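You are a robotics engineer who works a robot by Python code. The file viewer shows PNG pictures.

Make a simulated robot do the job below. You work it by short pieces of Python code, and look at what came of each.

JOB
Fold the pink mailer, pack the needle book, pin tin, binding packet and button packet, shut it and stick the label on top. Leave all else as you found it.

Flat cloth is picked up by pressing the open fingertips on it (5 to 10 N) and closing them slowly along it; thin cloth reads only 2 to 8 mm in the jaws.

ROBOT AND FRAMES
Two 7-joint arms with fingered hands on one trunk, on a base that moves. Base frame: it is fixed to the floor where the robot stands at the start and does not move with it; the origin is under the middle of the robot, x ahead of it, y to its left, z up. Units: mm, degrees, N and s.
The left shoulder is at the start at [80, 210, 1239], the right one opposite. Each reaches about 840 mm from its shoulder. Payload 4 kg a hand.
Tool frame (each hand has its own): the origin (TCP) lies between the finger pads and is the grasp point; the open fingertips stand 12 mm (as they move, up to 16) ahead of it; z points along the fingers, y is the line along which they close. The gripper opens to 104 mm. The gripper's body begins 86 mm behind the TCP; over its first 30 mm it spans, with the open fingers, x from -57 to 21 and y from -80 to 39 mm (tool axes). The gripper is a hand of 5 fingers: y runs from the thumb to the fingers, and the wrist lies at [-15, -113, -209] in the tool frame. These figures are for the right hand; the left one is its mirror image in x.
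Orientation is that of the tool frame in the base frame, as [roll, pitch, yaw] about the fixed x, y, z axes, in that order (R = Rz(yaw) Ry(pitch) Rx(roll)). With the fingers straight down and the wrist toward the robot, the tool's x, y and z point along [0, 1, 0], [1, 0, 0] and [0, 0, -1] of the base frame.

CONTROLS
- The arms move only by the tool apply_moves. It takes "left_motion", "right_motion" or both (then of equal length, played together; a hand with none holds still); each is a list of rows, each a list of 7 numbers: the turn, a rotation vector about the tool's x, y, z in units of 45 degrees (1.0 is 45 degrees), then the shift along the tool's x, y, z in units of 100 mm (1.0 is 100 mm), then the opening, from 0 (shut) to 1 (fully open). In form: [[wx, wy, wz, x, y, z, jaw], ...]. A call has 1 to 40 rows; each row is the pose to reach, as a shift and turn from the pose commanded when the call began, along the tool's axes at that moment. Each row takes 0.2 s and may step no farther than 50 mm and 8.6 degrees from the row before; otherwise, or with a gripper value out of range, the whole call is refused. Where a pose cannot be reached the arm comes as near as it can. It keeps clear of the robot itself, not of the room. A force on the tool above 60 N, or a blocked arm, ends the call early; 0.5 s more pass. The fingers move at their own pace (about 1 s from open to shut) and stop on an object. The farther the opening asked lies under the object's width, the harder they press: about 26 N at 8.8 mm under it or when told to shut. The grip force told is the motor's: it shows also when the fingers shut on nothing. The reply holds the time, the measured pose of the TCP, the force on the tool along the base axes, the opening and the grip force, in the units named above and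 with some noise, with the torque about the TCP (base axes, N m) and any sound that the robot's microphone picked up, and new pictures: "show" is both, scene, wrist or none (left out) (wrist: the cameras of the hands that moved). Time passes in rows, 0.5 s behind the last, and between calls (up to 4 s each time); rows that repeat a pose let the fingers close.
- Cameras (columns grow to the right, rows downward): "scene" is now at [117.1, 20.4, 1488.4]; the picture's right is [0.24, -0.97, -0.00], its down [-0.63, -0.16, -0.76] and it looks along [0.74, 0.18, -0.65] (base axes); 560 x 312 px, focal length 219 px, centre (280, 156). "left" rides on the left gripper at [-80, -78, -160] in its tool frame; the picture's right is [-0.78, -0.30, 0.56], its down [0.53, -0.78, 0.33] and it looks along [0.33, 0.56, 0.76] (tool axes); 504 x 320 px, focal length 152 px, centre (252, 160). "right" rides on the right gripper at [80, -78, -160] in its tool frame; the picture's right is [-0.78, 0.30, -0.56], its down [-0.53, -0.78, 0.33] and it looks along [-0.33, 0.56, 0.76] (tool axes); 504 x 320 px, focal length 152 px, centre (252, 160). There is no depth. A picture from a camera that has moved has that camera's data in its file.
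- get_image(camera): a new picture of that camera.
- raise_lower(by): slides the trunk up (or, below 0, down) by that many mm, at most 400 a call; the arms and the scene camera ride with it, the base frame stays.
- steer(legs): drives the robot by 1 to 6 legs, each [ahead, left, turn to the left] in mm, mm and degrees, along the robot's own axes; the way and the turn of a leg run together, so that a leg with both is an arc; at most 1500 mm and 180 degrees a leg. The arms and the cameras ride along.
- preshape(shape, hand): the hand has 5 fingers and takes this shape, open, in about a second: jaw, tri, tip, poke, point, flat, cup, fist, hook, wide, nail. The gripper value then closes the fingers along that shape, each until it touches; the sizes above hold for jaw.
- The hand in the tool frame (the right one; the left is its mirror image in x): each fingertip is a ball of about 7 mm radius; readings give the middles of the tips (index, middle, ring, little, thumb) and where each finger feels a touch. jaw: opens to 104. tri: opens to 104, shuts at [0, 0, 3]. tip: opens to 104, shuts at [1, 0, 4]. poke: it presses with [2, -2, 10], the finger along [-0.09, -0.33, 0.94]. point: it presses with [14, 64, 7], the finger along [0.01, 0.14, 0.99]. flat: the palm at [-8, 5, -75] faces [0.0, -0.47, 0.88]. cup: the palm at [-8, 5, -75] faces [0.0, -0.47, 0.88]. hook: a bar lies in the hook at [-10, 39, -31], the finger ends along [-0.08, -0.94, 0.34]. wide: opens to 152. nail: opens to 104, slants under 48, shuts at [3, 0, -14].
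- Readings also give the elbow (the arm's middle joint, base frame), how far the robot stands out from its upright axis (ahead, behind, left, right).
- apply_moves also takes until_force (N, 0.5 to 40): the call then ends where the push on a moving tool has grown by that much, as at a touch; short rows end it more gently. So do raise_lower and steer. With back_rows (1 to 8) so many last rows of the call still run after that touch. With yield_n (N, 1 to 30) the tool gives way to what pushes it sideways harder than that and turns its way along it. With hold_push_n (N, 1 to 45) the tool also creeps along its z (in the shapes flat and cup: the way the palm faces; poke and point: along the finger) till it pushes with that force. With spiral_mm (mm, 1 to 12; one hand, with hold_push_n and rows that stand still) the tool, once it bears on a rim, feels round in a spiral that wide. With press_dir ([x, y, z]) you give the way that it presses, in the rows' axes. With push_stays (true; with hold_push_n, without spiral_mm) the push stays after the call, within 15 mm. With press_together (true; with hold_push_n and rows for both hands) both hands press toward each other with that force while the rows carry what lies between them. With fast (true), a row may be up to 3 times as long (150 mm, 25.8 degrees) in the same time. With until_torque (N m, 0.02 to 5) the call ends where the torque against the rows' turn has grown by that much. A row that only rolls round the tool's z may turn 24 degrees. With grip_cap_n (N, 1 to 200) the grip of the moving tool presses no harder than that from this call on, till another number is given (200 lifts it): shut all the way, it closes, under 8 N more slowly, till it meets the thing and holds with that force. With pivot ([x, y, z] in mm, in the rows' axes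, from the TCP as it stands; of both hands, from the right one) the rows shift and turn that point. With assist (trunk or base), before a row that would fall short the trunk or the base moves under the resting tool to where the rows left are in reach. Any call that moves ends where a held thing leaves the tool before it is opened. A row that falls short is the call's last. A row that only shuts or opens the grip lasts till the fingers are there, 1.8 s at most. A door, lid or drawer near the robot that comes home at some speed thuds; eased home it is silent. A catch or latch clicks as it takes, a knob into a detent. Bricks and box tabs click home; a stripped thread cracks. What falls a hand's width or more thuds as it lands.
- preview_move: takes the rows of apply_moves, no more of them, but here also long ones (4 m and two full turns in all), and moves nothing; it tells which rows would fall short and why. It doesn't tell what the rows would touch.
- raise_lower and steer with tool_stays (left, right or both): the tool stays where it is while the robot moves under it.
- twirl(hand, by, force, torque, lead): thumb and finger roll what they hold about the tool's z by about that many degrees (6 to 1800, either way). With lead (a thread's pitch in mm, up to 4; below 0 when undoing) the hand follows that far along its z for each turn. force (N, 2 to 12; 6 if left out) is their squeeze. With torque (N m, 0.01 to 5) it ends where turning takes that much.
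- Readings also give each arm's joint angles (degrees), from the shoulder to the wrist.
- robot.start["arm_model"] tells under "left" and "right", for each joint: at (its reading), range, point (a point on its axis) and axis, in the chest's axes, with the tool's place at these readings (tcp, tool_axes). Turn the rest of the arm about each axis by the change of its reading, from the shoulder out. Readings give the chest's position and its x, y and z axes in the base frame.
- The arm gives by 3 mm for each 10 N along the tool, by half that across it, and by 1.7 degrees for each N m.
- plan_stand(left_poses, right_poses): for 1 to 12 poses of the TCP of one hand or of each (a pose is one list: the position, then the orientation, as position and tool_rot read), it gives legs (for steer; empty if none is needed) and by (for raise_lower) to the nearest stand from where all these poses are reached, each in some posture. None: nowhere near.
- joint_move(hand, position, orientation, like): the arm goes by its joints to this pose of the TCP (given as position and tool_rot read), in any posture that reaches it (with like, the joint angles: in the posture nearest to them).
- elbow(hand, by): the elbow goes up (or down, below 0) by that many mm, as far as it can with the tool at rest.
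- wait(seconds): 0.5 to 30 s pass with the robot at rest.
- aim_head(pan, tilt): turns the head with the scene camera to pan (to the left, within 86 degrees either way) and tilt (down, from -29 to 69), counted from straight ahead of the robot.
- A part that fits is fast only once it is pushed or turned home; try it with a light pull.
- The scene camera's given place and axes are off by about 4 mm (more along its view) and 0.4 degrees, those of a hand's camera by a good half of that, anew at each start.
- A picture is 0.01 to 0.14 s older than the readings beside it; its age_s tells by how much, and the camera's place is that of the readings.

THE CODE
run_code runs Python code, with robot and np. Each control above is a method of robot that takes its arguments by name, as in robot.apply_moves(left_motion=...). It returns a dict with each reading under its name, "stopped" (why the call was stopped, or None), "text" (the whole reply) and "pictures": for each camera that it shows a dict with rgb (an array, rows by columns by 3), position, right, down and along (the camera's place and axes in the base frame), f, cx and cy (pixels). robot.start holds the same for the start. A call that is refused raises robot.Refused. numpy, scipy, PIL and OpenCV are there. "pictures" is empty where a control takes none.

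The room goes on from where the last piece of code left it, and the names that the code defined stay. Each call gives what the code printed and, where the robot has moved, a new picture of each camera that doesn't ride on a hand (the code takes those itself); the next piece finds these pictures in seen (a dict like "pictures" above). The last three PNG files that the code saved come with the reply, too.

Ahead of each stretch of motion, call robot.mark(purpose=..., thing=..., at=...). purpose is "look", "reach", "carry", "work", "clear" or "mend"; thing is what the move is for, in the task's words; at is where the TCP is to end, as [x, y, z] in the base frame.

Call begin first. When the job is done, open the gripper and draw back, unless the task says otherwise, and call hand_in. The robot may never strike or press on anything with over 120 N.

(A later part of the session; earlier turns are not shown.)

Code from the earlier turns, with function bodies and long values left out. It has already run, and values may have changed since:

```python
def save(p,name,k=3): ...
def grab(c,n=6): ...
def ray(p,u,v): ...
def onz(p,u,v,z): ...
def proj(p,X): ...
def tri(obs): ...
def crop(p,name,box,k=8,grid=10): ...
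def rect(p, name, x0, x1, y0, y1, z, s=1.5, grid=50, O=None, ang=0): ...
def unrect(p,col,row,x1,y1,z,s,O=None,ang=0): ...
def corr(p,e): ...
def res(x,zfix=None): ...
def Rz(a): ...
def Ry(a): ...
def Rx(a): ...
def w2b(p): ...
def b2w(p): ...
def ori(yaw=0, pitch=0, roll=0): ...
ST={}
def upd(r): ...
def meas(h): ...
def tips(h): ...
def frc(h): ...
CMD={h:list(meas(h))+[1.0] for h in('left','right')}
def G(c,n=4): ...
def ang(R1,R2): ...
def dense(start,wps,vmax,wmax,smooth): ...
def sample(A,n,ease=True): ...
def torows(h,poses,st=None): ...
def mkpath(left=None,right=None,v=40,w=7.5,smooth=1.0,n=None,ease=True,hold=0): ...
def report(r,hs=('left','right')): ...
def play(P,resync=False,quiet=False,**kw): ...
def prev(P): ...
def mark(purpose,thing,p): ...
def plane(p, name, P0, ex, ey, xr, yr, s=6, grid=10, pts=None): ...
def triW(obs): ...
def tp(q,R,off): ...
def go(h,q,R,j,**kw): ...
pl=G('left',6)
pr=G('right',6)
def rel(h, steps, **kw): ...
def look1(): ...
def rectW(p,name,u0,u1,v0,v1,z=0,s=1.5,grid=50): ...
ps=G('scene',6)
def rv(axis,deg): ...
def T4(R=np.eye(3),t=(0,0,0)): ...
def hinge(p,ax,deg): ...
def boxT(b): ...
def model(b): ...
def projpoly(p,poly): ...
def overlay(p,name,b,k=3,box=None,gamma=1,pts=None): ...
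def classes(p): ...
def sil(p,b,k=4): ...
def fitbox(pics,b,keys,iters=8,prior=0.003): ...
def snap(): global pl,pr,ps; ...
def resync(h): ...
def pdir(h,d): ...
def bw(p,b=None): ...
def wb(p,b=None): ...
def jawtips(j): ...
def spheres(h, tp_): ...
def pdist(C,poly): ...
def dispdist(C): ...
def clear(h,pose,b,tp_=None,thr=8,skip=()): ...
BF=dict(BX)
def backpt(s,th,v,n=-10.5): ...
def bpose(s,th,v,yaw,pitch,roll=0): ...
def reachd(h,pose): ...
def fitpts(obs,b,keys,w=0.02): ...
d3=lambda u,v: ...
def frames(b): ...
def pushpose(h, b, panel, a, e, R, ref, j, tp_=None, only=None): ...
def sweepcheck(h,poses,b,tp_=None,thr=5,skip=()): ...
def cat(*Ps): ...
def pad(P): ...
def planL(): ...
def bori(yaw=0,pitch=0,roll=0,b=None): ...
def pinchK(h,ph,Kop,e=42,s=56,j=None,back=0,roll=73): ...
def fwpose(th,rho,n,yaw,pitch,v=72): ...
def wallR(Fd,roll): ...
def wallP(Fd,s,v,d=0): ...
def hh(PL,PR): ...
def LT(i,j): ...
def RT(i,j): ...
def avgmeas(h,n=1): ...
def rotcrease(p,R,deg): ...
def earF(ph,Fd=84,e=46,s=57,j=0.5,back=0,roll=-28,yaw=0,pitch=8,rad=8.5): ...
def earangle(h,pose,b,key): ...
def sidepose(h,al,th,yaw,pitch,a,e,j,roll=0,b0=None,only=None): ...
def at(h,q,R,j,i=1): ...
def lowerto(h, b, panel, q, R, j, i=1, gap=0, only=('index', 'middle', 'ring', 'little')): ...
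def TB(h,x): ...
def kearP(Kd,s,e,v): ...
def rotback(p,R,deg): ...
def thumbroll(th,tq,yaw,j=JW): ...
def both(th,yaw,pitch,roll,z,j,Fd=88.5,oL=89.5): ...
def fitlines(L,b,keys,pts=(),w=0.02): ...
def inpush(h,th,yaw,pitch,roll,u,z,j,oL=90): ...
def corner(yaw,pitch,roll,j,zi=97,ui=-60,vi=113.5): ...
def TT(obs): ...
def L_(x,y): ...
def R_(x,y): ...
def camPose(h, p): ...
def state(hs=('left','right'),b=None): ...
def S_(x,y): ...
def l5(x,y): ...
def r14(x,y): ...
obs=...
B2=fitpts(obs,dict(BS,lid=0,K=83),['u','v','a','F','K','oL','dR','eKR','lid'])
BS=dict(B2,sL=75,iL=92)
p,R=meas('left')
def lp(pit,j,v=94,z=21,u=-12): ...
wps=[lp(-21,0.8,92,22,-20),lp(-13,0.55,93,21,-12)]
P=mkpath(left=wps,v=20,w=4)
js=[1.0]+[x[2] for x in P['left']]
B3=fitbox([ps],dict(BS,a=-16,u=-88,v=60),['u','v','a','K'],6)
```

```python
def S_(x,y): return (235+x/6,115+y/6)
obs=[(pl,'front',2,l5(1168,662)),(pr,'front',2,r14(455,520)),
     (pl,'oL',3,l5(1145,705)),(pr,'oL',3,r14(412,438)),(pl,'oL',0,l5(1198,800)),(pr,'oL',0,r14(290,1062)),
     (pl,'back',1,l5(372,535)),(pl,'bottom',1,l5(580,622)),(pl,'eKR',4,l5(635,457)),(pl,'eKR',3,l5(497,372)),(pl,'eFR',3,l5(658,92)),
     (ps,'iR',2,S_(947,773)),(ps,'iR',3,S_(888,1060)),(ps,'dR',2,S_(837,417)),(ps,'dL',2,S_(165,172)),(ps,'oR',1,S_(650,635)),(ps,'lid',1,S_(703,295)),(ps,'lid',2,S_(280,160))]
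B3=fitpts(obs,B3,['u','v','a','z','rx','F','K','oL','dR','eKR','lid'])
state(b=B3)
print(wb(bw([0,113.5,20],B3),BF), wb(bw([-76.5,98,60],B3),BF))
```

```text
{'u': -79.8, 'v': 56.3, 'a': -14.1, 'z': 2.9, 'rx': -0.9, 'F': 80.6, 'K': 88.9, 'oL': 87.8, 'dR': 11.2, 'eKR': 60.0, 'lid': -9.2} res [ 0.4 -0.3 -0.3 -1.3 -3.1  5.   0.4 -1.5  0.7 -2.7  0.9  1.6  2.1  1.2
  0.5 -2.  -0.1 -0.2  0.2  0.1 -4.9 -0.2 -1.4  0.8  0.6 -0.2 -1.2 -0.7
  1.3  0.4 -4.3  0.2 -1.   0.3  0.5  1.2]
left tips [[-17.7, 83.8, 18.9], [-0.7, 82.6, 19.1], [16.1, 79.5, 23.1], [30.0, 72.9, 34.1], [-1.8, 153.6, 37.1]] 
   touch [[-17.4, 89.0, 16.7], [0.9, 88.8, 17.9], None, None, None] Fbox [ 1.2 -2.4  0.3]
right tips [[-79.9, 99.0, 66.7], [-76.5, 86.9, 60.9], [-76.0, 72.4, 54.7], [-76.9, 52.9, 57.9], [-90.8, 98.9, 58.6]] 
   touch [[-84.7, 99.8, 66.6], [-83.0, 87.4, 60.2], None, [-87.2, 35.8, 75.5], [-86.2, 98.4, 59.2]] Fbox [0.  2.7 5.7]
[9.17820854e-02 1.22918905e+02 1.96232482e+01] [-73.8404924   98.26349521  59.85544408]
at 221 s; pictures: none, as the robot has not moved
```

```python
def turned(b,piv,da):
    o=np.array([b['u'],b['v'],0.]); P_=bw(piv,b)*[1,1,0]; o2=P_+Rz(da)@(o-P_)
    return dict(b,u=o2[0],v=o2[1],a=b['a']+da)
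Bt=turned(dict(B3,z=1.5,rx=0),[-85,99,0],-3)
BF.update(u=Bt['u'],v=Bt['v'],a=Bt['a']); Rb=Rz(BF['a']); BS=dict(Bt,F=84,K=84,lid=-2,eKR=78,sL=80,iL=100,oL=89)
wps=[lp(-9,0.45,98,20,-14),lp(-5,0.33,103,20,-14),lp(-1,0.12,103.5,20,-14),lp(0,0.0,106,20,-14)]
PL=mkpath(left=wps,v=12,w=3,ease=False,smooth=0.5)['left']
js=[CMD['left'][2]]+[x[2] for x in PL]; PL=[[x[0],x[1],js[i]] for i,x in enumerate(PL)]+[PL[-1]]*2
p,R,j=CMD['right']; Rn=Rz(-5)@R; pn=p+Rb@np.array([3.5,0,-2.])
PR=mkpath(right=[(pn,Rn,0)],n=3,ease=False)['right']; PR+= [PR[-1]]*(len(PL)-3)
P={'left':PL,'right':PR}
sweepcheck('left',PL,BS,thr=4); hh(PL,PR); prev(P); print([round(x[2],2) for x in PL])
mark('work','pink mailer',PL[-1][0])
r=play(P,grip_cap_n=200); state(); print(ST['left_fingertips'])
```

```text
left 8 rows; near: {'thumbtip>oL': (-6, 6), 'indextip>eFL': (1, 6), 'thumbtip>eFL': (-4, 6), 'middletip>eKL': (1, 6), 'ringtip>eKL': (2, 6), 'littletip>eKL': (4, 6), 'indextip>oL': (3, 6), 'middletip>oL': (3, 6), 'thumb>oL': (4, 6), 'indextip>iL': (-3, 6), 'middletip>iL': (-3, 6), 'ringtip>iL': (-2, 6), 'littletip>iL': (0, 6), 'thumbtip>iL': (0, 6)}
hand to hand (38, 0, 'index', 'middle')
8 rows: every row is in reach
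left fingertips at the last pose, as now bent (base frame): [[622.0, 505.0, 871.0], [637.0, 513.0, 871.0], [652.0, 521.0, 875.0], [665.0, 525.0, 887.0], [595.0, 574.0, 872.0]]
right fingertips at the last pose, as now bent (base frame): [[557.0, 497.0, 913.0], [565.0, 487.0, 908.0], [572.0, 474.0, 901.0], [578.0, 454.0, 905.0], [547.0, 492.0, 905.0]]
[0.55, 0.51, 0.46, 0.4, 0.31, 0.18, 0.0, 0.0]
t 223.0 stopped: None
  left p [-60.8 164.5  23.5] err [-0.4  0.8 -2. ] aerr 0.2 F [ 2.1  1.1 -1. ] T [ 0.01 -0.01 -0.01] w 24.5 g 18.1 q [ 30.  56. -55.  52.  79. -96. -95.] elb [-307.  327.  212.]
  right p [-138.4  170.2   62.9] err [-1.5  2.3  3.7] aerr 0.8 F [-2.   2.4  9.3] T [-0.07  0.1   0.17] w 5.2 g 26.3 q [-41.  30. -47.  68. -58. -86. 115.] elb [-394. -150.  118.]
  > left_mean force: [1.02, 0.65, 0.32]
  > left_touch: [[-5.7, 13.0, 3.6], [11.4, 14.4, 4.2], -, [41.9, 13.5, -11.4], [-0.9, -4.6, -0.4]]
  > right_mean force: [-3.34, 1.14, 9.02]
  > right_touch: [[5.9, 1.3, 2.2], [-10.1, 1.1, -0.4], [-26.9, 0.1, -2.5], [-41.9, 4.6, -13.4], [2.6, -2.0, 2.6]]
  > left joints allow a turn about the tool's z of: [80.0, -140.0]
  > right joints allow a turn about the tool's z of: [60.0, -280.0]
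left tips [[-14.1, 95.5, 19.2], [2.8, 93.5, 19.2], [18.9, 88.6, 21.1], [33.3, 94.7, 34.2], [-8.5, 123.5, 21.4]] 
   touch [[-14.3, 100.6, 18.4], [2.8, 99.2, 17.7], None, [33.3, 100.1, 33.4], [-9.5, 118.2, 22.4]] Fbox [ 1.7  1.7 -1. ]
right tips [[-79.4, 102.0, 65.2], [-76.8, 86.2, 58.3], [-76.3, 69.8, 52.9], [-77.2, 52.3, 57.5], [-89.1, 99.1, 57.3]] 
   touch [[-83.1, 102.2, 63.1], [-82.3, 86.7, 58.2], [-81.7, 70.9, 52.1], [-82.3, 52.3, 56.1], [-84.9, 99.8, 59.5]] Fbox [-2.6  1.7  9.3]
[[-5.5, 18.1, 2.7], [11.4, 20.1, 2.7], [27.5, 25.0, 0.8], [41.9, 18.9, -12.3], [0.1, -9.9, 0.6]]
at 223 s; pictures: scene
```

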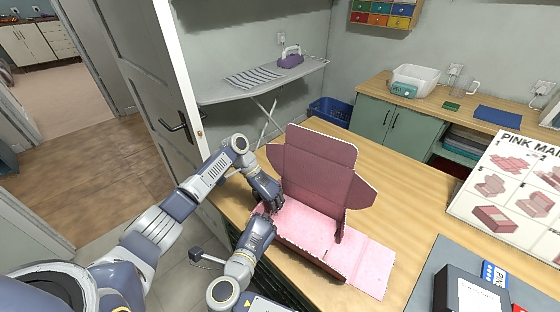

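```python
snap()
overlay(pl,'l.png',None,k=8,box=(170,90,330,240),gamma=0.7)
overlay(pr,'r.png',None,k=14,box=(205,135,295,220),gamma=0.6)
overlay(ps,'s.png',None,k=14,box=(240,170,310,240),gamma=0.7)
```

```text
at 223 s; pictures: l.png, r.png, s.png
```

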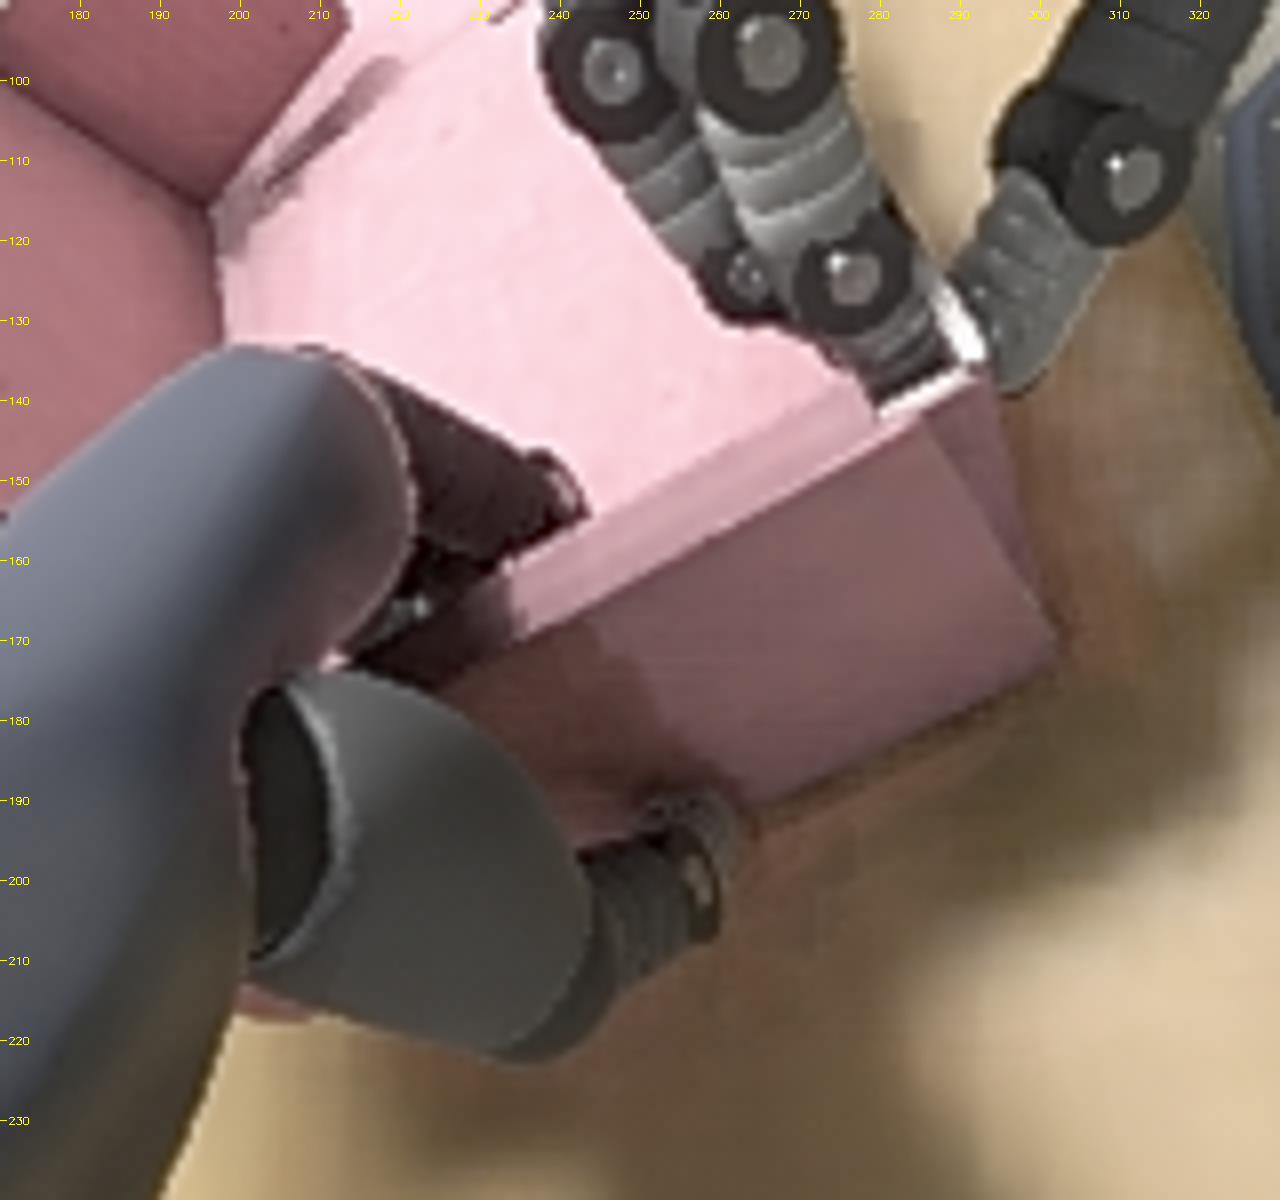

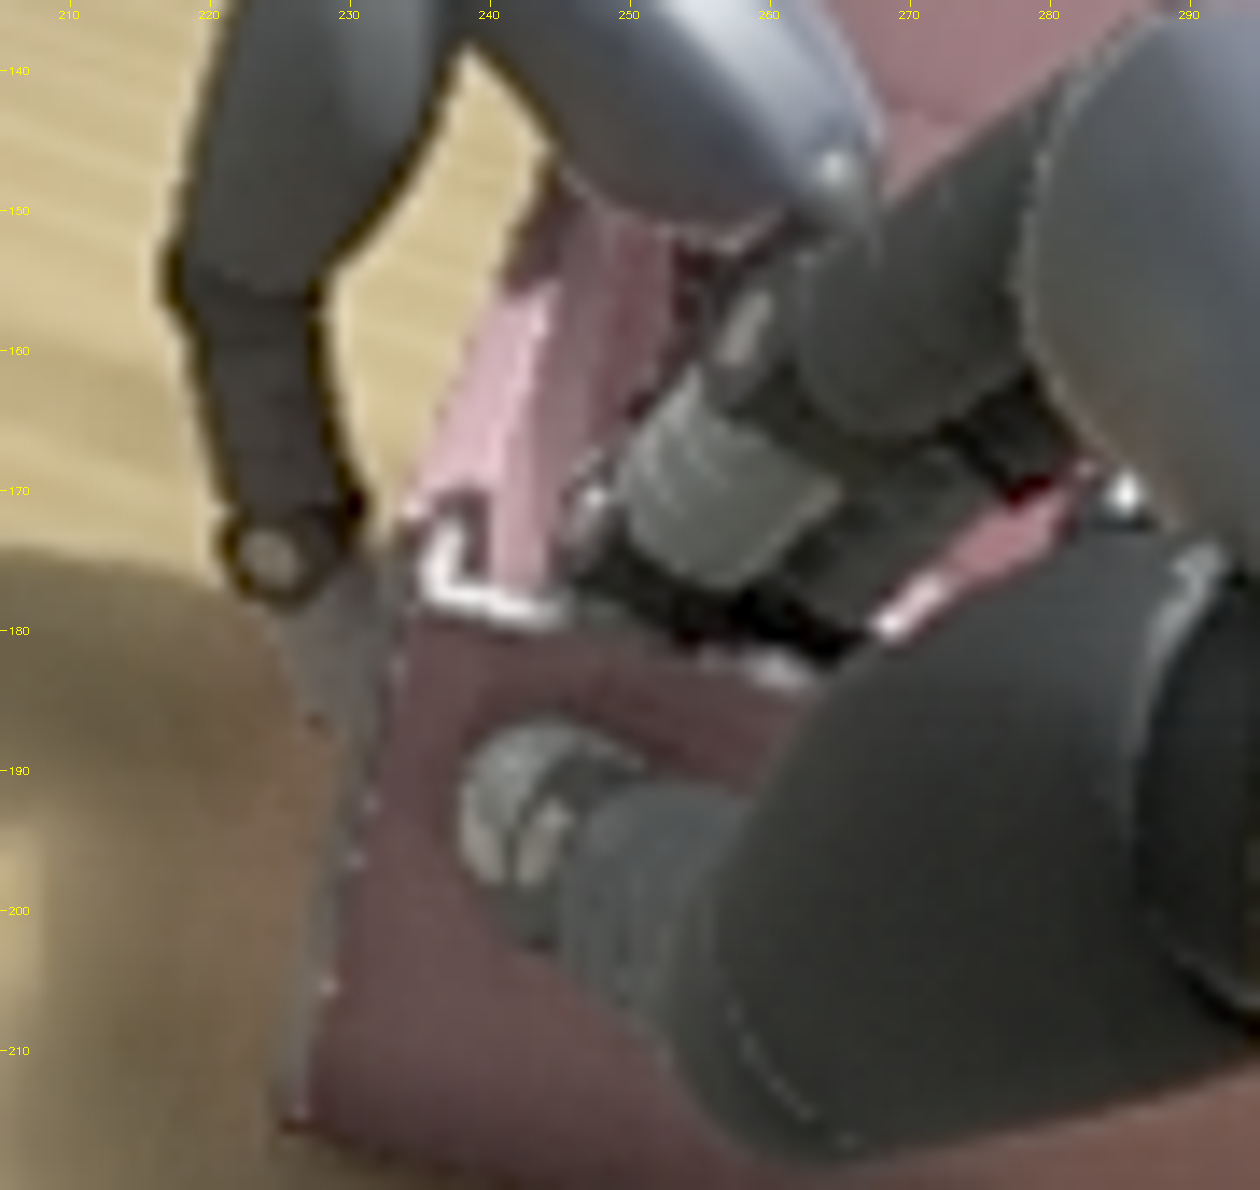

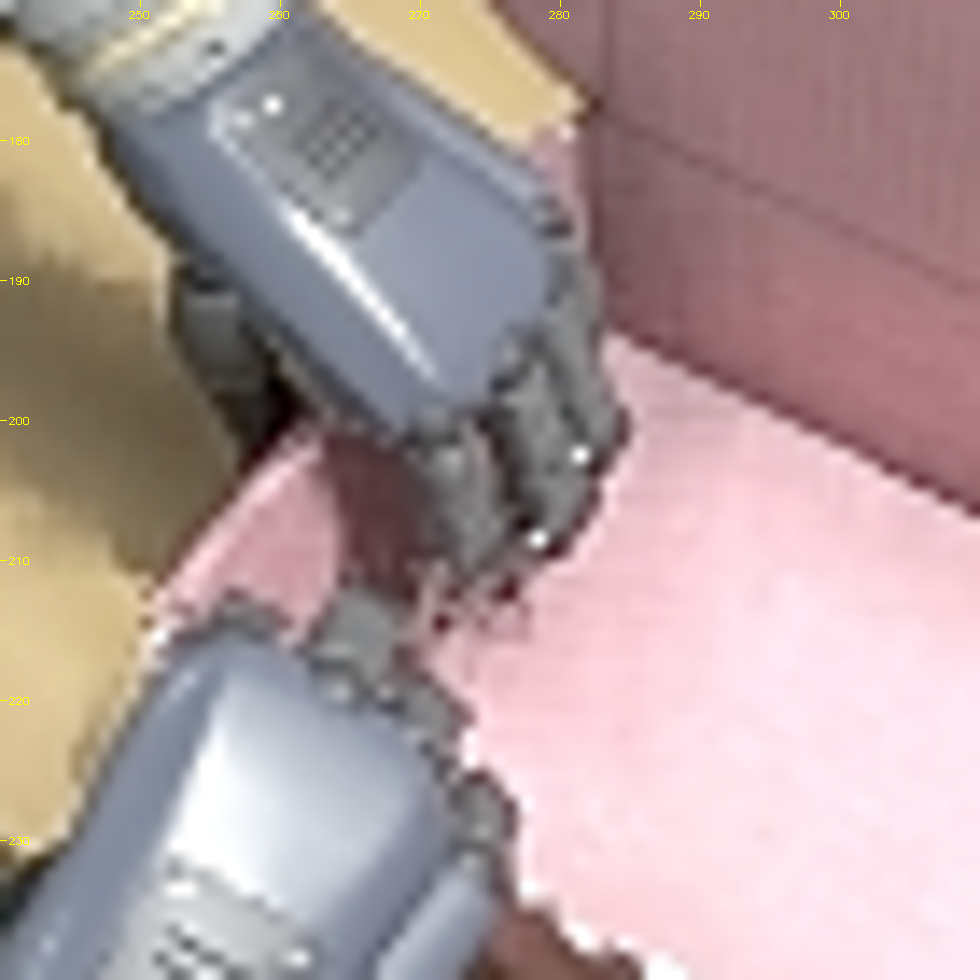

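```python
mark('work','pink mailer',CMD['right'][0]+Rb@np.array([14,0,0.]))
r=play({'left':[CMD['left']]},grip_cap_n=7,quiet=True); print('left g',ST['left_grasp_force'],ST['left_width'])
p,R,j=CMD['right']
r=play({'right':[[p+Rb@np.array([d,-0.1*d,0.]),R,0] for d in(4,8,12,16)]},until_force=11)
state(); print(ST['left_fingertips'])
snap()
overlay(pl,'l.png',None,k=8,box=(170,90,330,240),gamma=0.7)
overlay(pr,'r.png',None,k=14,box=(205,135,295,220),gamma=0.6)
```

```text
left g 9.1 18.4
t 225.0 stopped: None
  left p [-60.8 162.3  24.8] err [-0.4 -1.4 -0.7] aerr 0.1 F [ 2.9 -2.9 -0.5] T [ 0.01  0.   -0.03] w 18.9 g 7.2 q [ 30.  56. -55.  52.  79. -96. -95.] elb [-307.  328.  211.]
  right p [-125.7  165.3   64.9] err [-3.5  3.7  5.7] aerr 0.9 F [-6.1  4.2  9.5] T [0.01 0.21 0.15] w 5.1 g 26.1 q [-39.  30. -46.  68. -58. -84. 114.] elb [-388. -153.  119.]
  > left_touch: [[-4.1, 11.1, 4.5], [11.4, 12.1, 4.2], -, [42.9, 13.4, -11.0], [-0.5, -4.2, 0.8]]
  > right_touch: [[5.9, 3.7, -0.2], [-9.8, 0.7, -1.0], [-26.2, 0.0, -3.0], [-46.9, 14.4, -37.1], [2.5, -2.7, 2.7]]
  > right joints allow a turn about the tool's z of: [80.0, -150.0]
left tips [[-14.3, 95.1, 20.2], [1.8, 94.5, 20.6], [19.9, 90.7, 23.0], [34.3, 94.7, 34.8], [-8.4, 121.5, 22.5]] 
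   touch [[-12.1, 100.4, 18.8], [3.4, 99.4, 19.1], None, [34.9, 98.1, 34.2], [-8.5, 115.7, 22.5]] Fbox [ 3.7 -1.9 -0.5]
right tips [[-65.7, 100.5, 66.7], [-64.1, 85.7, 59.8], [-63.6, 71.0, 54.7], [-65.0, 51.4, 59.1], [-75.4, 98.2, 59.3]] 
   touch [[-68.9, 99.9, 68.2], [-69.3, 85.9, 60.4], [-68.5, 70.5, 54.6], [-73.9, 35.6, 78.1], [-71.8, 99.0, 61.0]] Fbox [-7.1  2.2  9.5]
[[-6.3, 16.4, 3.1], [9.8, 17.0, 2.7], [27.9, 20.8, 0.3], [42.3, 16.8, -11.6], [-0.4, -10.0, 0.8]]
at 225 s; pictures: scene, l.png, r.png
```

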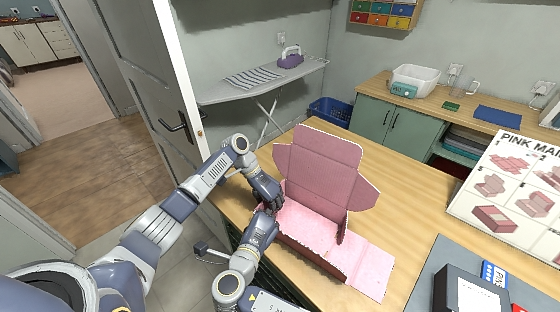

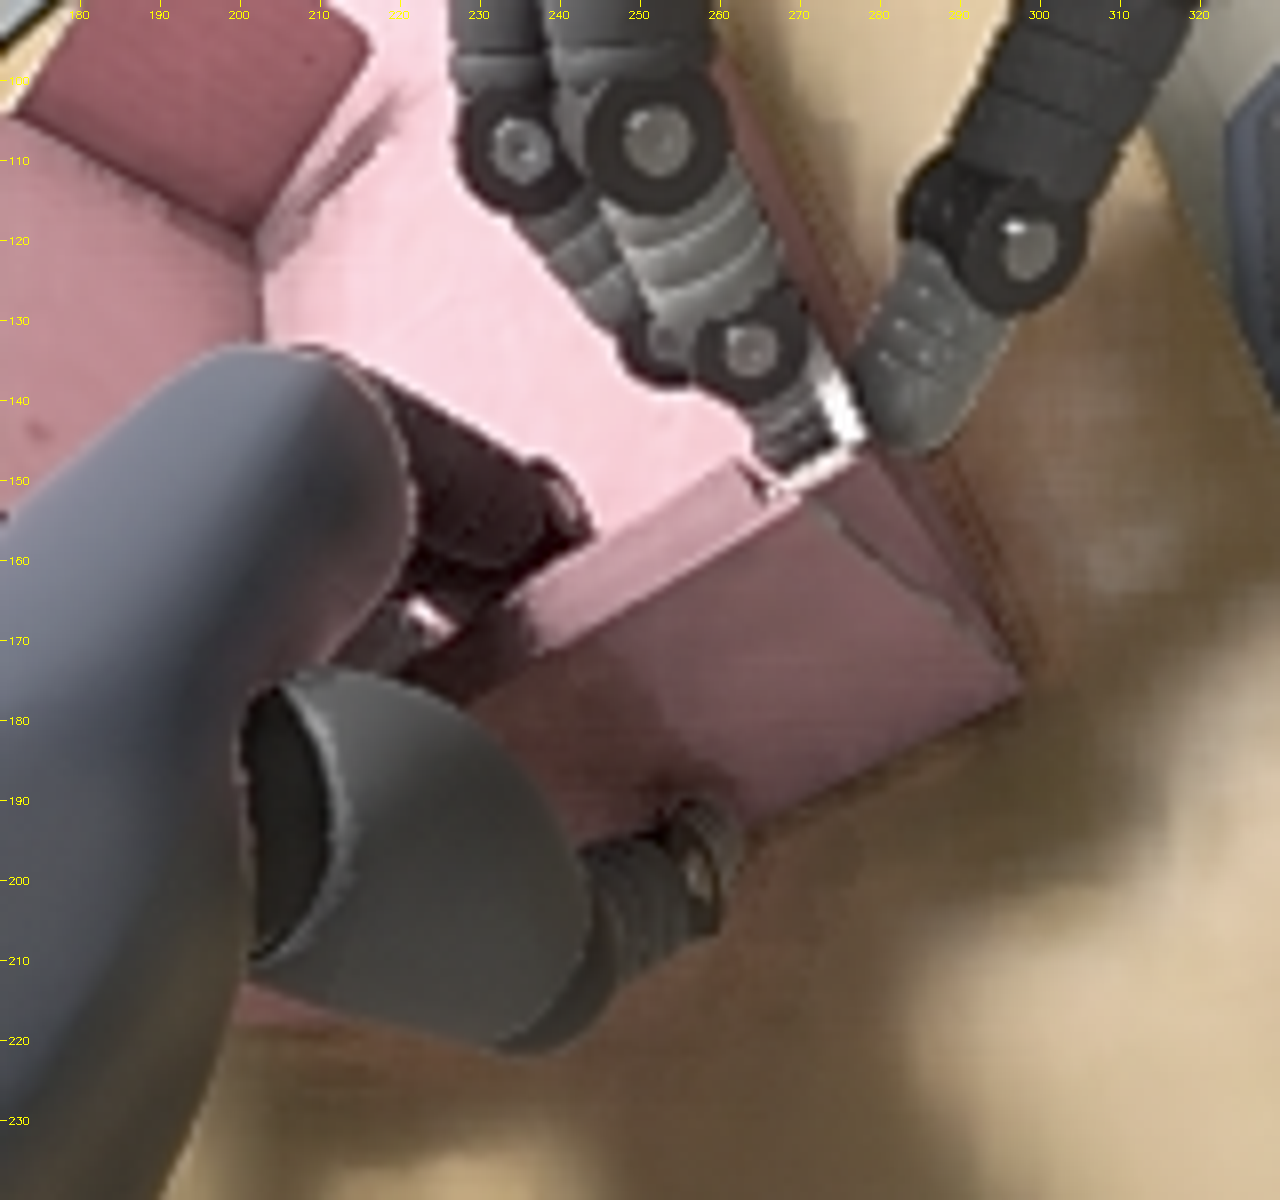

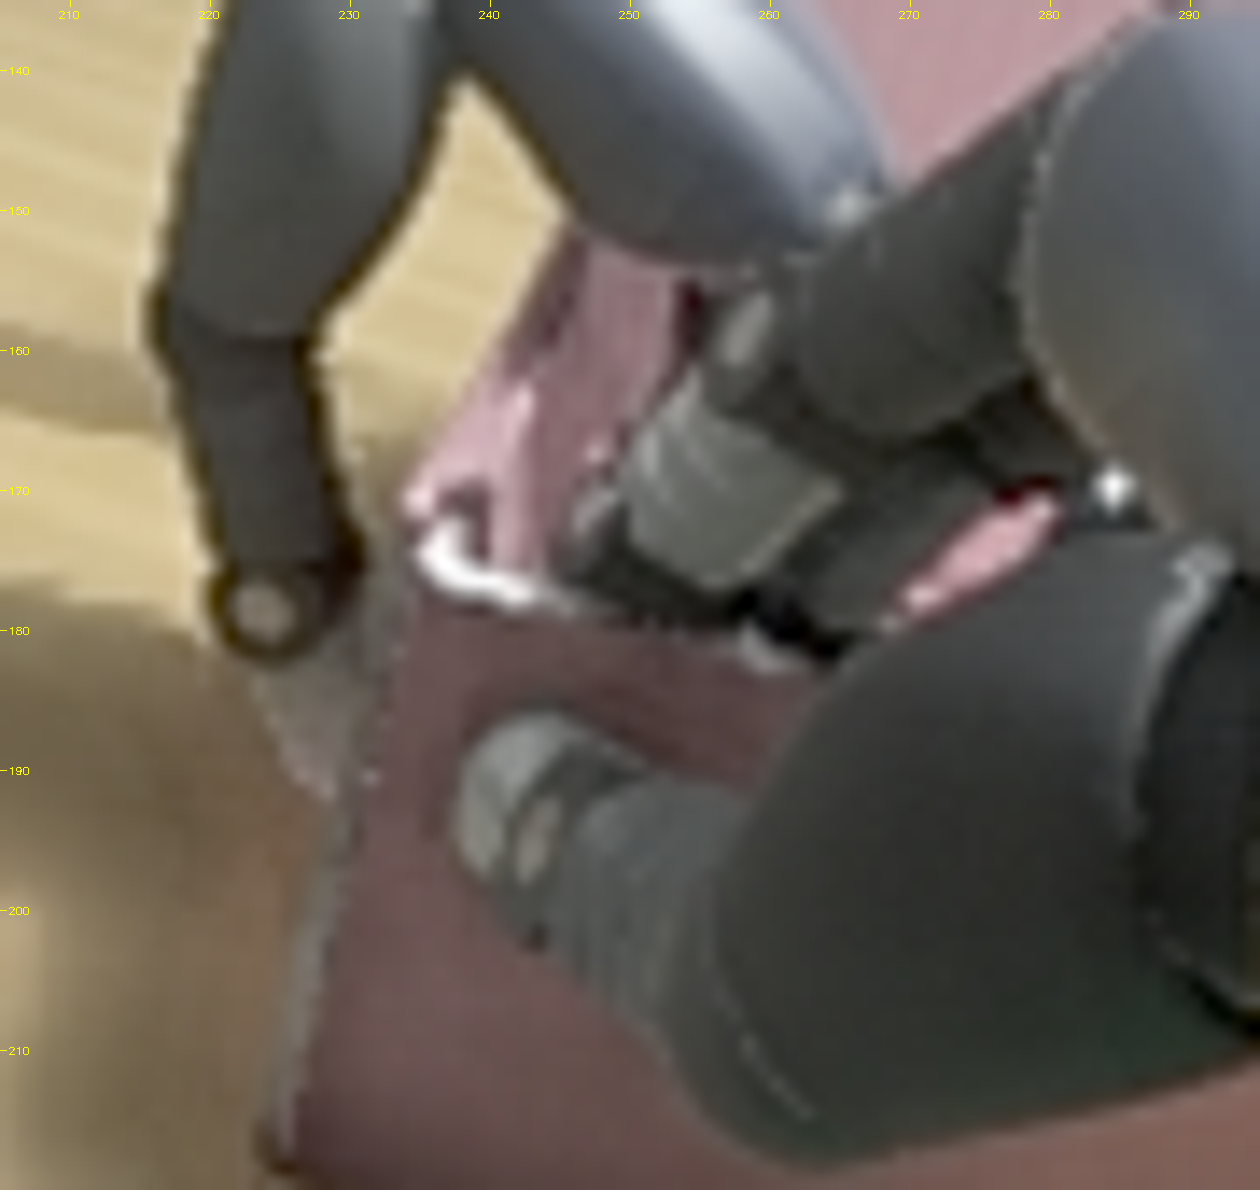

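```python
def l8(x,y): return (170+x/8,90+y/8)
def r14(x,y): return (205+x/14,135+y/14)
B3=fitbox([ps],dict(BS,u=BS['u']+10,F=82),['u','v','a','K','ry'],6)
obs=[(pl,'front',2,l8(852,440)),(pr,'front',2,r14(438,558)),
     (pl,'oL',3,l8(798,500)),(pr,'oL',3,r14(415,497)),(pl,'oL',0,l8(1020,685)),(pr,'oL',0,r14(280,1160)),
     (pl,'back',1,l8(20,115)),(pl,'bottom',1,l8(252,245)),(pl,'eKR',4,l8(372,55))]
m=model(B3)
obs+=[(ps,n,i,tuple(proj(ps,w2b(m[n][i])))) for n,i in[('iR',2),('iR',3),('dR',2),('dL',2),('tuck',3),('tuck',4)]]
B3=fitpts(obs,B3,['u','v','a','z','ry','F','K','oL','eKR','lid'])
state(b=B3)
overlay(ps,'s.png',B3,k=6,box=(235,115,405,312),gamma=0.8)
```

```text
{'u': np.float64(-76.7), 'v': np.float64(46.3), 'a': -20.8, 'K': 87.6, 'ry': 3.4} rms 0.0776
{'u': -80.4, 'v': 47.4, 'a': -20.1, 'z': 0.4, 'ry': 1.0, 'F': 83.2, 'K': 90.1, 'oL': 89.0, 'eKR': 56.6, 'lid': -9.9} res [ 0.2  0.3  0.6  0.1 -1.1  1.4  0.7  0.2  0.9 -0.5  0.1  0.7 -1.5 -1.4
  0.6  1.2  0.2 -0.5 -0.  -0.3 -0.1  1.1 -0.2 -0.2 -1.3  0.5 -0.  -0.8
 -0.2 -0.4]
left tips [[-27.0, 98.0, 20.9], [-10.9, 98.2, 21.5], [7.3, 95.3, 24.2], [21.3, 100.0, 36.3], [-22.5, 124.6, 23.2]] 
   touch [[-25.1, 103.4, 19.5], [-9.5, 103.1, 20.0], None, [21.8, 103.5, 35.7], [-22.3, 118.8, 23.2]] Fbox [ 3.7 -1.7 -0.5]
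right tips [[-79.4, 100.7, 66.4], [-76.9, 85.9, 59.6], [-75.5, 71.3, 54.5], [-76.0, 51.6, 59.0], [-88.9, 97.9, 58.9]] 
   touch [[-82.6, 99.9, 67.9], [-82.2, 85.9, 60.2], [-80.4, 70.5, 54.4], [-84.4, 35.4, 77.8], [-85.3, 98.8, 60.7]] Fbox [-7.2  1.8  9.5]
at 225 s; pictures: s.png
```

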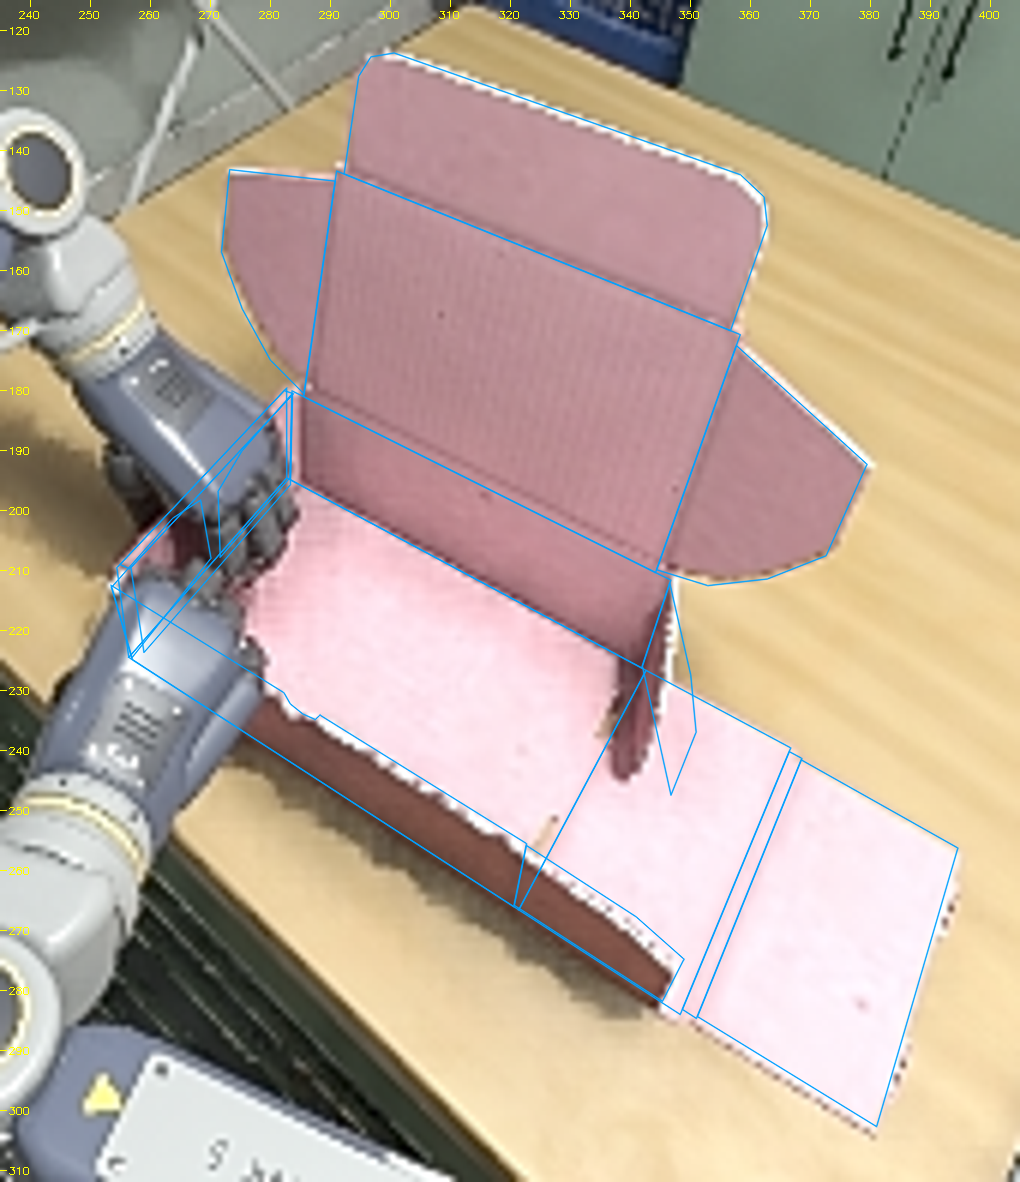

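```python
BF.update(u=B3['u']-1,v=B3['v'],a=B3['a']); Rb=Rz(BF['a']); BS=dict(BF,F=83,K=82,lid=-1.5,eFL=90,eKL=90,eKR=77,oL=89,sL=62,iL=88,dR=8)
R=bori(-90,-6)
w1=at('left',[-16,76,15],R,0.5,1); w2=at('left',[-10,70,4],R,0.5,1)
print(TB('left',w2).round())
PL=[[CMD['left'][0]+Rb@np.array([0,-3,0]),CMD['left'][1],0.27],[(CMD['left'][0]+w1[0])/2,bori(-88,-3),0.45],list(w1),list(w2)]
p,Rr,j=CMD['right']; pn=p+Rb@np.array([-6,3,4.])
PR=[[(p+pn)/2,Rr,0],[pn,Rr,0],[pn,Rr,0],[pn,Rr,0]]
hh(PL,PR)
mark('work','pink mailer',w2[0])
r=play({'left':PL,'right':PR},quiet=True)
r=play({'left':[CMD['left']]*3},hold_push_n=20,press_dir=pdir('left',[0,0,-1]),push_stays=True); state()
```

```text
[[-27.  70.   5.]
 [-10.  70.   4.]
 [  7.  69.   8.]
 [ 22.  67.  23.]
 [-21. 136.  12.]]
hand to hand (18, 2, 'palm', 'middle')
t 227.4 stopped: None
  left p [-66.2 151.4  17.3] err [0.2 0.6 6.7] aerr 0.0 F [ 1.8  6.  22.7] T [-0.63  0.39 -0.07] w 55.0 g 0.0 q [ 29.  56. -58.  55.  77. -95. -93.] elb [-306.  330.  214.]
  right p [-126.6  167.    64.8] err [0.1 0.5 1.6] aerr 0.4 F [-0.6  0.   2.4] T [0.07 0.14 0.02] w 4.6 g 26.1 q [-40.  30. -46.  67. -58. -85. 114.] elb [-390. -149.  121.]
  > left_mean force: [-2.63, 4.88, 19.92]
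  > left_still pressing with: 20
  > left_touch: [[-10.8, 37.8, 11.4], [7.6, 36.8, 11.9], [27.4, 28.3, -2.1], -, -]
  > right_mean force: [-0.63, -0.4, 2.8]
  > right_touch: [[6.5, 2.7, 0.3], [-10.0, 1.0, -0.3], [-26.3, -1.2, -3.6], [-46.9, 12.9, -38.4], [0.2, -1.7, 3.9]]
  > left joints allow a turn about the tool's z of: [90.0, -90.0]
left tips [[-27.9, 68.5, 7.8], [-10.9, 66.6, 8.6], [6.1, 68.8, 11.0], [21.1, 66.6, 24.8], [-21.9, 137.6, 15.5]] 
   touch [[-32.6, 66.2, 1.3], [-14.2, 67.2, 0.9], [5.6, 74.4, 15.6], None, None] Fbox [-0.4  6.2 22.7]
right tips [[-77.9, 101.5, 66.5], [-76.6, 87.4, 59.7], [-75.5, 72.8, 54.6], [-77.0, 53.5, 58.9], [-88.7, 99.5, 59.7]] 
   touch [[-82.6, 102.4, 67.4], [-81.2, 87.6, 60.0], [-81.7, 71.9, 54.2], [-86.5, 36.6, 78.1], [-82.8, 98.8, 59.7]] Fbox [-0.6 -0.2  2.4]
at 227 s; pictures: scene
```

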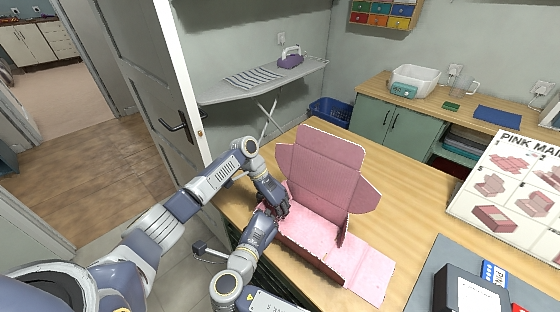

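```python
p,R,j=CMD['right']
mark('work','pink mailer',p+Rb@np.array([12,0,0.]))
r=play({'right':[[p+Rb@np.array([d,0,0.]),R,0] for d in(4,8,12)]},until_force=9)
state()
snap()
overlay(pl,'l.png',None,k=8,box=(170,90,330,240),gamma=0.7)
overlay(pr,'r.png',None,k=14,box=(205,135,295,220),gamma=0.6)
```

```text
t 228.6 stopped: stopped in row 3 (right hand): the force on the tool changed by as much as was asked; the commanded pose now lies on the row's line, as far along as the tool got
  left p [-65.6 151.8  17.8] err [0.8 1.  7.2] aerr 0.4 F [ 1.1  2.2 16.9] T [-0.56  0.2  -0.06] w 54.5 g 0.1 q [ 29.  56. -59.  56.  77. -94. -93.] elb [-304.  326.  208.]
  right p [-125.4  166.6   65.1] err [-0.8 -0.1  0.8] aerr 0.0 F [-2.8  0.3  2.6] T [0.02 0.14 0.06] w 5.4 g 26.4 q [-40.  30. -46.  68. -57. -84. 114.] elb [-391. -150.  119.]
  > left_still pressing with: 20
  > left_touch: [[-10.3, 37.1, 11.5], [8.2, 34.4, 11.3], [27.4, 27.4, -2.2], -, -]
  > right_touch: [[6.8, 3.4, 1.0], [-10.8, 0.7, -1.3], [-25.5, -2.5, -2.6], [-48.7, 11.6, -39.1], [1.1, -3.6, 3.1]]
  > right joints allow a turn about the tool's z of: [50.0, -250.0]
  > stopped in row 3 (right hand): the force on the tool changed by as much as was asked; the commanded pose now lies on the row's line, as far along as the tool got
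left tips [[-27.2, 69.1, 9.4], [-10.3, 67.2, 9.1], [6.0, 69.0, 13.7], [21.6, 67.3, 25.5], [-21.5, 138.2, 16.0]] 
   touch [[-31.4, 67.5, 1.7], [-12.9, 70.1, 2.2], [6.2, 75.9, 16.4], None, None] Fbox [ 0.3  2.5 16.9]
right tips [[-76.6, 101.6, 66.8], [-75.4, 86.8, 61.3], [-74.6, 72.2, 53.6], [-75.6, 53.2, 57.4], [-88.5, 99.8, 59.6]] 
   touch [[-80.4, 102.9, 67.7], [-80.5, 86.5, 60.4], [-80.9, 73.2, 53.4], [-85.6, 34.8, 77.4], [-83.7, 99.5, 59.8]] Fbox [-2.8 -0.7  2.6]
at 229 s; pictures: scene, l.png, r.png
```

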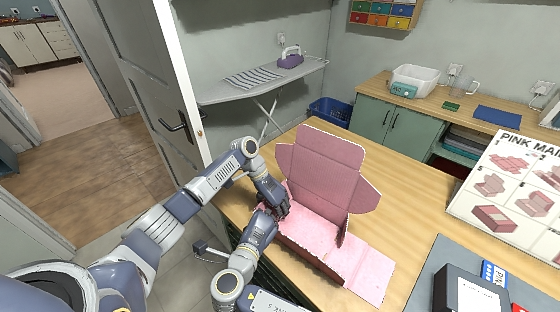

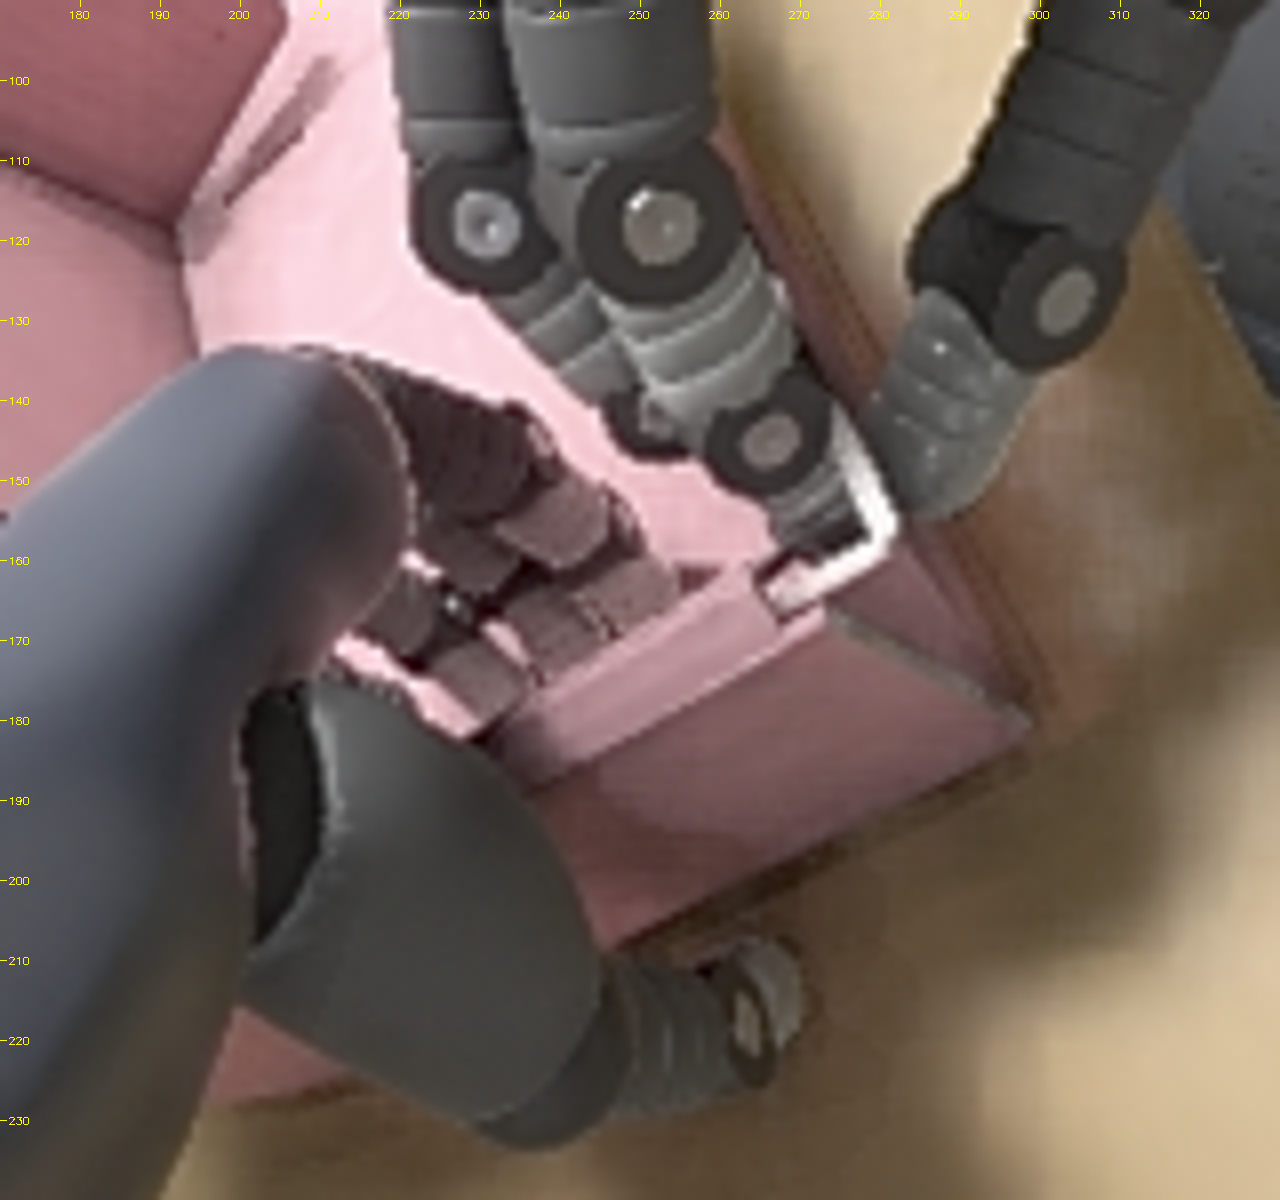

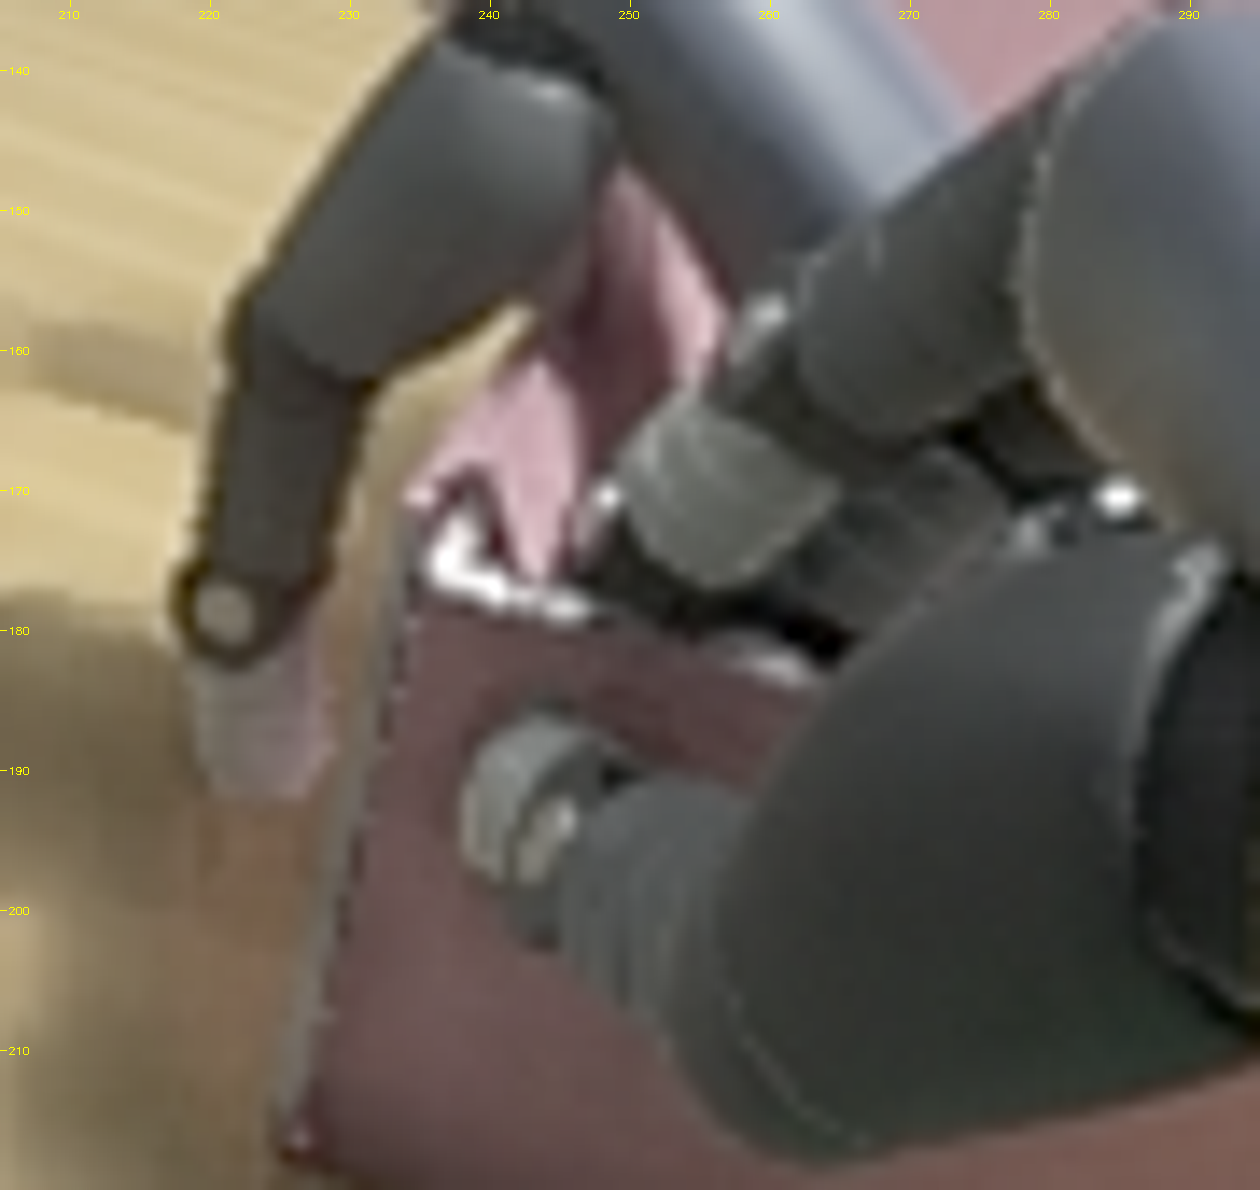

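```python
p,R=meas('right'); p=p-0.5*frc('right')
d=Rb@np.array([0,-55,0.])
mark('mend','pink mailer',p+d)
rows=[[p+[0,0,1],R,0.15],[p+0.25*d+[0,0,2],R,0.15],[p+0.7*d+[0,0,2],R,0.15],[p+d+[0,0,-1],R,0.15],[p+d+[0,0,-2],R,0.0]]
r=play({'right':rows},quiet=True); state(('right',))
p=CMD['right'][0]
mark('work','pink mailer',p+Rb@np.array([10,0,0.]))
r=play({'right':[[p+Rb@np.array([x,0,0.]),R,0] for x in(3.5,7,10)]},until_force=10)
state()
snap()
overlay(pl,'l.png',None,k=8,box=(170,90,330,240),gamma=0.7)
overlay(pr,'r.png',None,k=14,box=(180,125,270,210),gamma=0.6)
```

```text
right tips [[-72.7, 47.2, 64.2], [-71.1, 31.8, 56.8], [-72.0, 15.2, 50.8], [-74.5, -2.4, 54.6], [-92.1, 44.4, 48.3]] 
   touch [[-78.8, 47.1, 63.9], [-78.9, 30.6, 56.7], [-79.3, 17.3, 49.7], [-84.7, -20.9, 73.8], [-82.1, 43.6, 56.0]] Fbox [-1.2 -0.6 -0.1]
t 231.8 stopped: None
  left p [-65.4 149.7  17.6] err [ 1.  -1.1  7. ] aerr 0.1 F [ 3.   1.8 19.1] T [-0.59  0.34  0.03] w 53.4 g 0.1 q [ 29.  56. -58.  55.  77. -94. -93.] elb [-305.  327.  210.]
  right p [-138.5  113.6   60.4] err [-5.   2.2 -1.4] aerr 0.7 F [-9.8  0.3 -0.7] T [0.06 0.5  0.35] w 0.6 g 26.0 q [-30.  18. -48.  81. -64. -80. 109.] elb [-427. -200.  101.]
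  > left_still pressing with: 20
  > left_touch: [[-8.0, 37.2, 11.8], [6.4, 34.4, 12.3], [29.3, 30.1, -4.0], -, -]
  > right_touch: [[9.6, 7.9, -14.7], [-8.7, -5.6, -0.8], -, [-48.9, 11.2, -46.3], [1.1, -8.8, 5.0]]
  > right joints allow a turn about the tool's z of: [140.0, -50.0]
left tips [[-26.1, 68.4, 9.2], [-10.1, 68.3, 9.3], [7.7, 67.8, 12.9], [22.5, 65.3, 25.2], [-20.5, 136.3, 15.8]] 
   touch [[-28.3, 65.5, 1.2], [-13.9, 68.3, 1.0], [9.0, 71.1, 17.7], None, None] Fbox [ 2.2  2.8 19.1]
right tips [[-73.9, 49.5, 61.5], [-73.7, 32.3, 53.6], [-70.3, 17.4, 47.3], [-73.3, -0.4, 51.5], [-85.3, 46.7, 49.8]] 
   touch [[-80.2, 43.8, 77.7], [-79.7, 34.8, 52.6], None, [-83.6, -22.7, 78.0], [-81.0, 46.4, 50.7]] Fbox [-9.3 -3.1 -0.7]
at 232 s; pictures: scene, l.png, r.png
```

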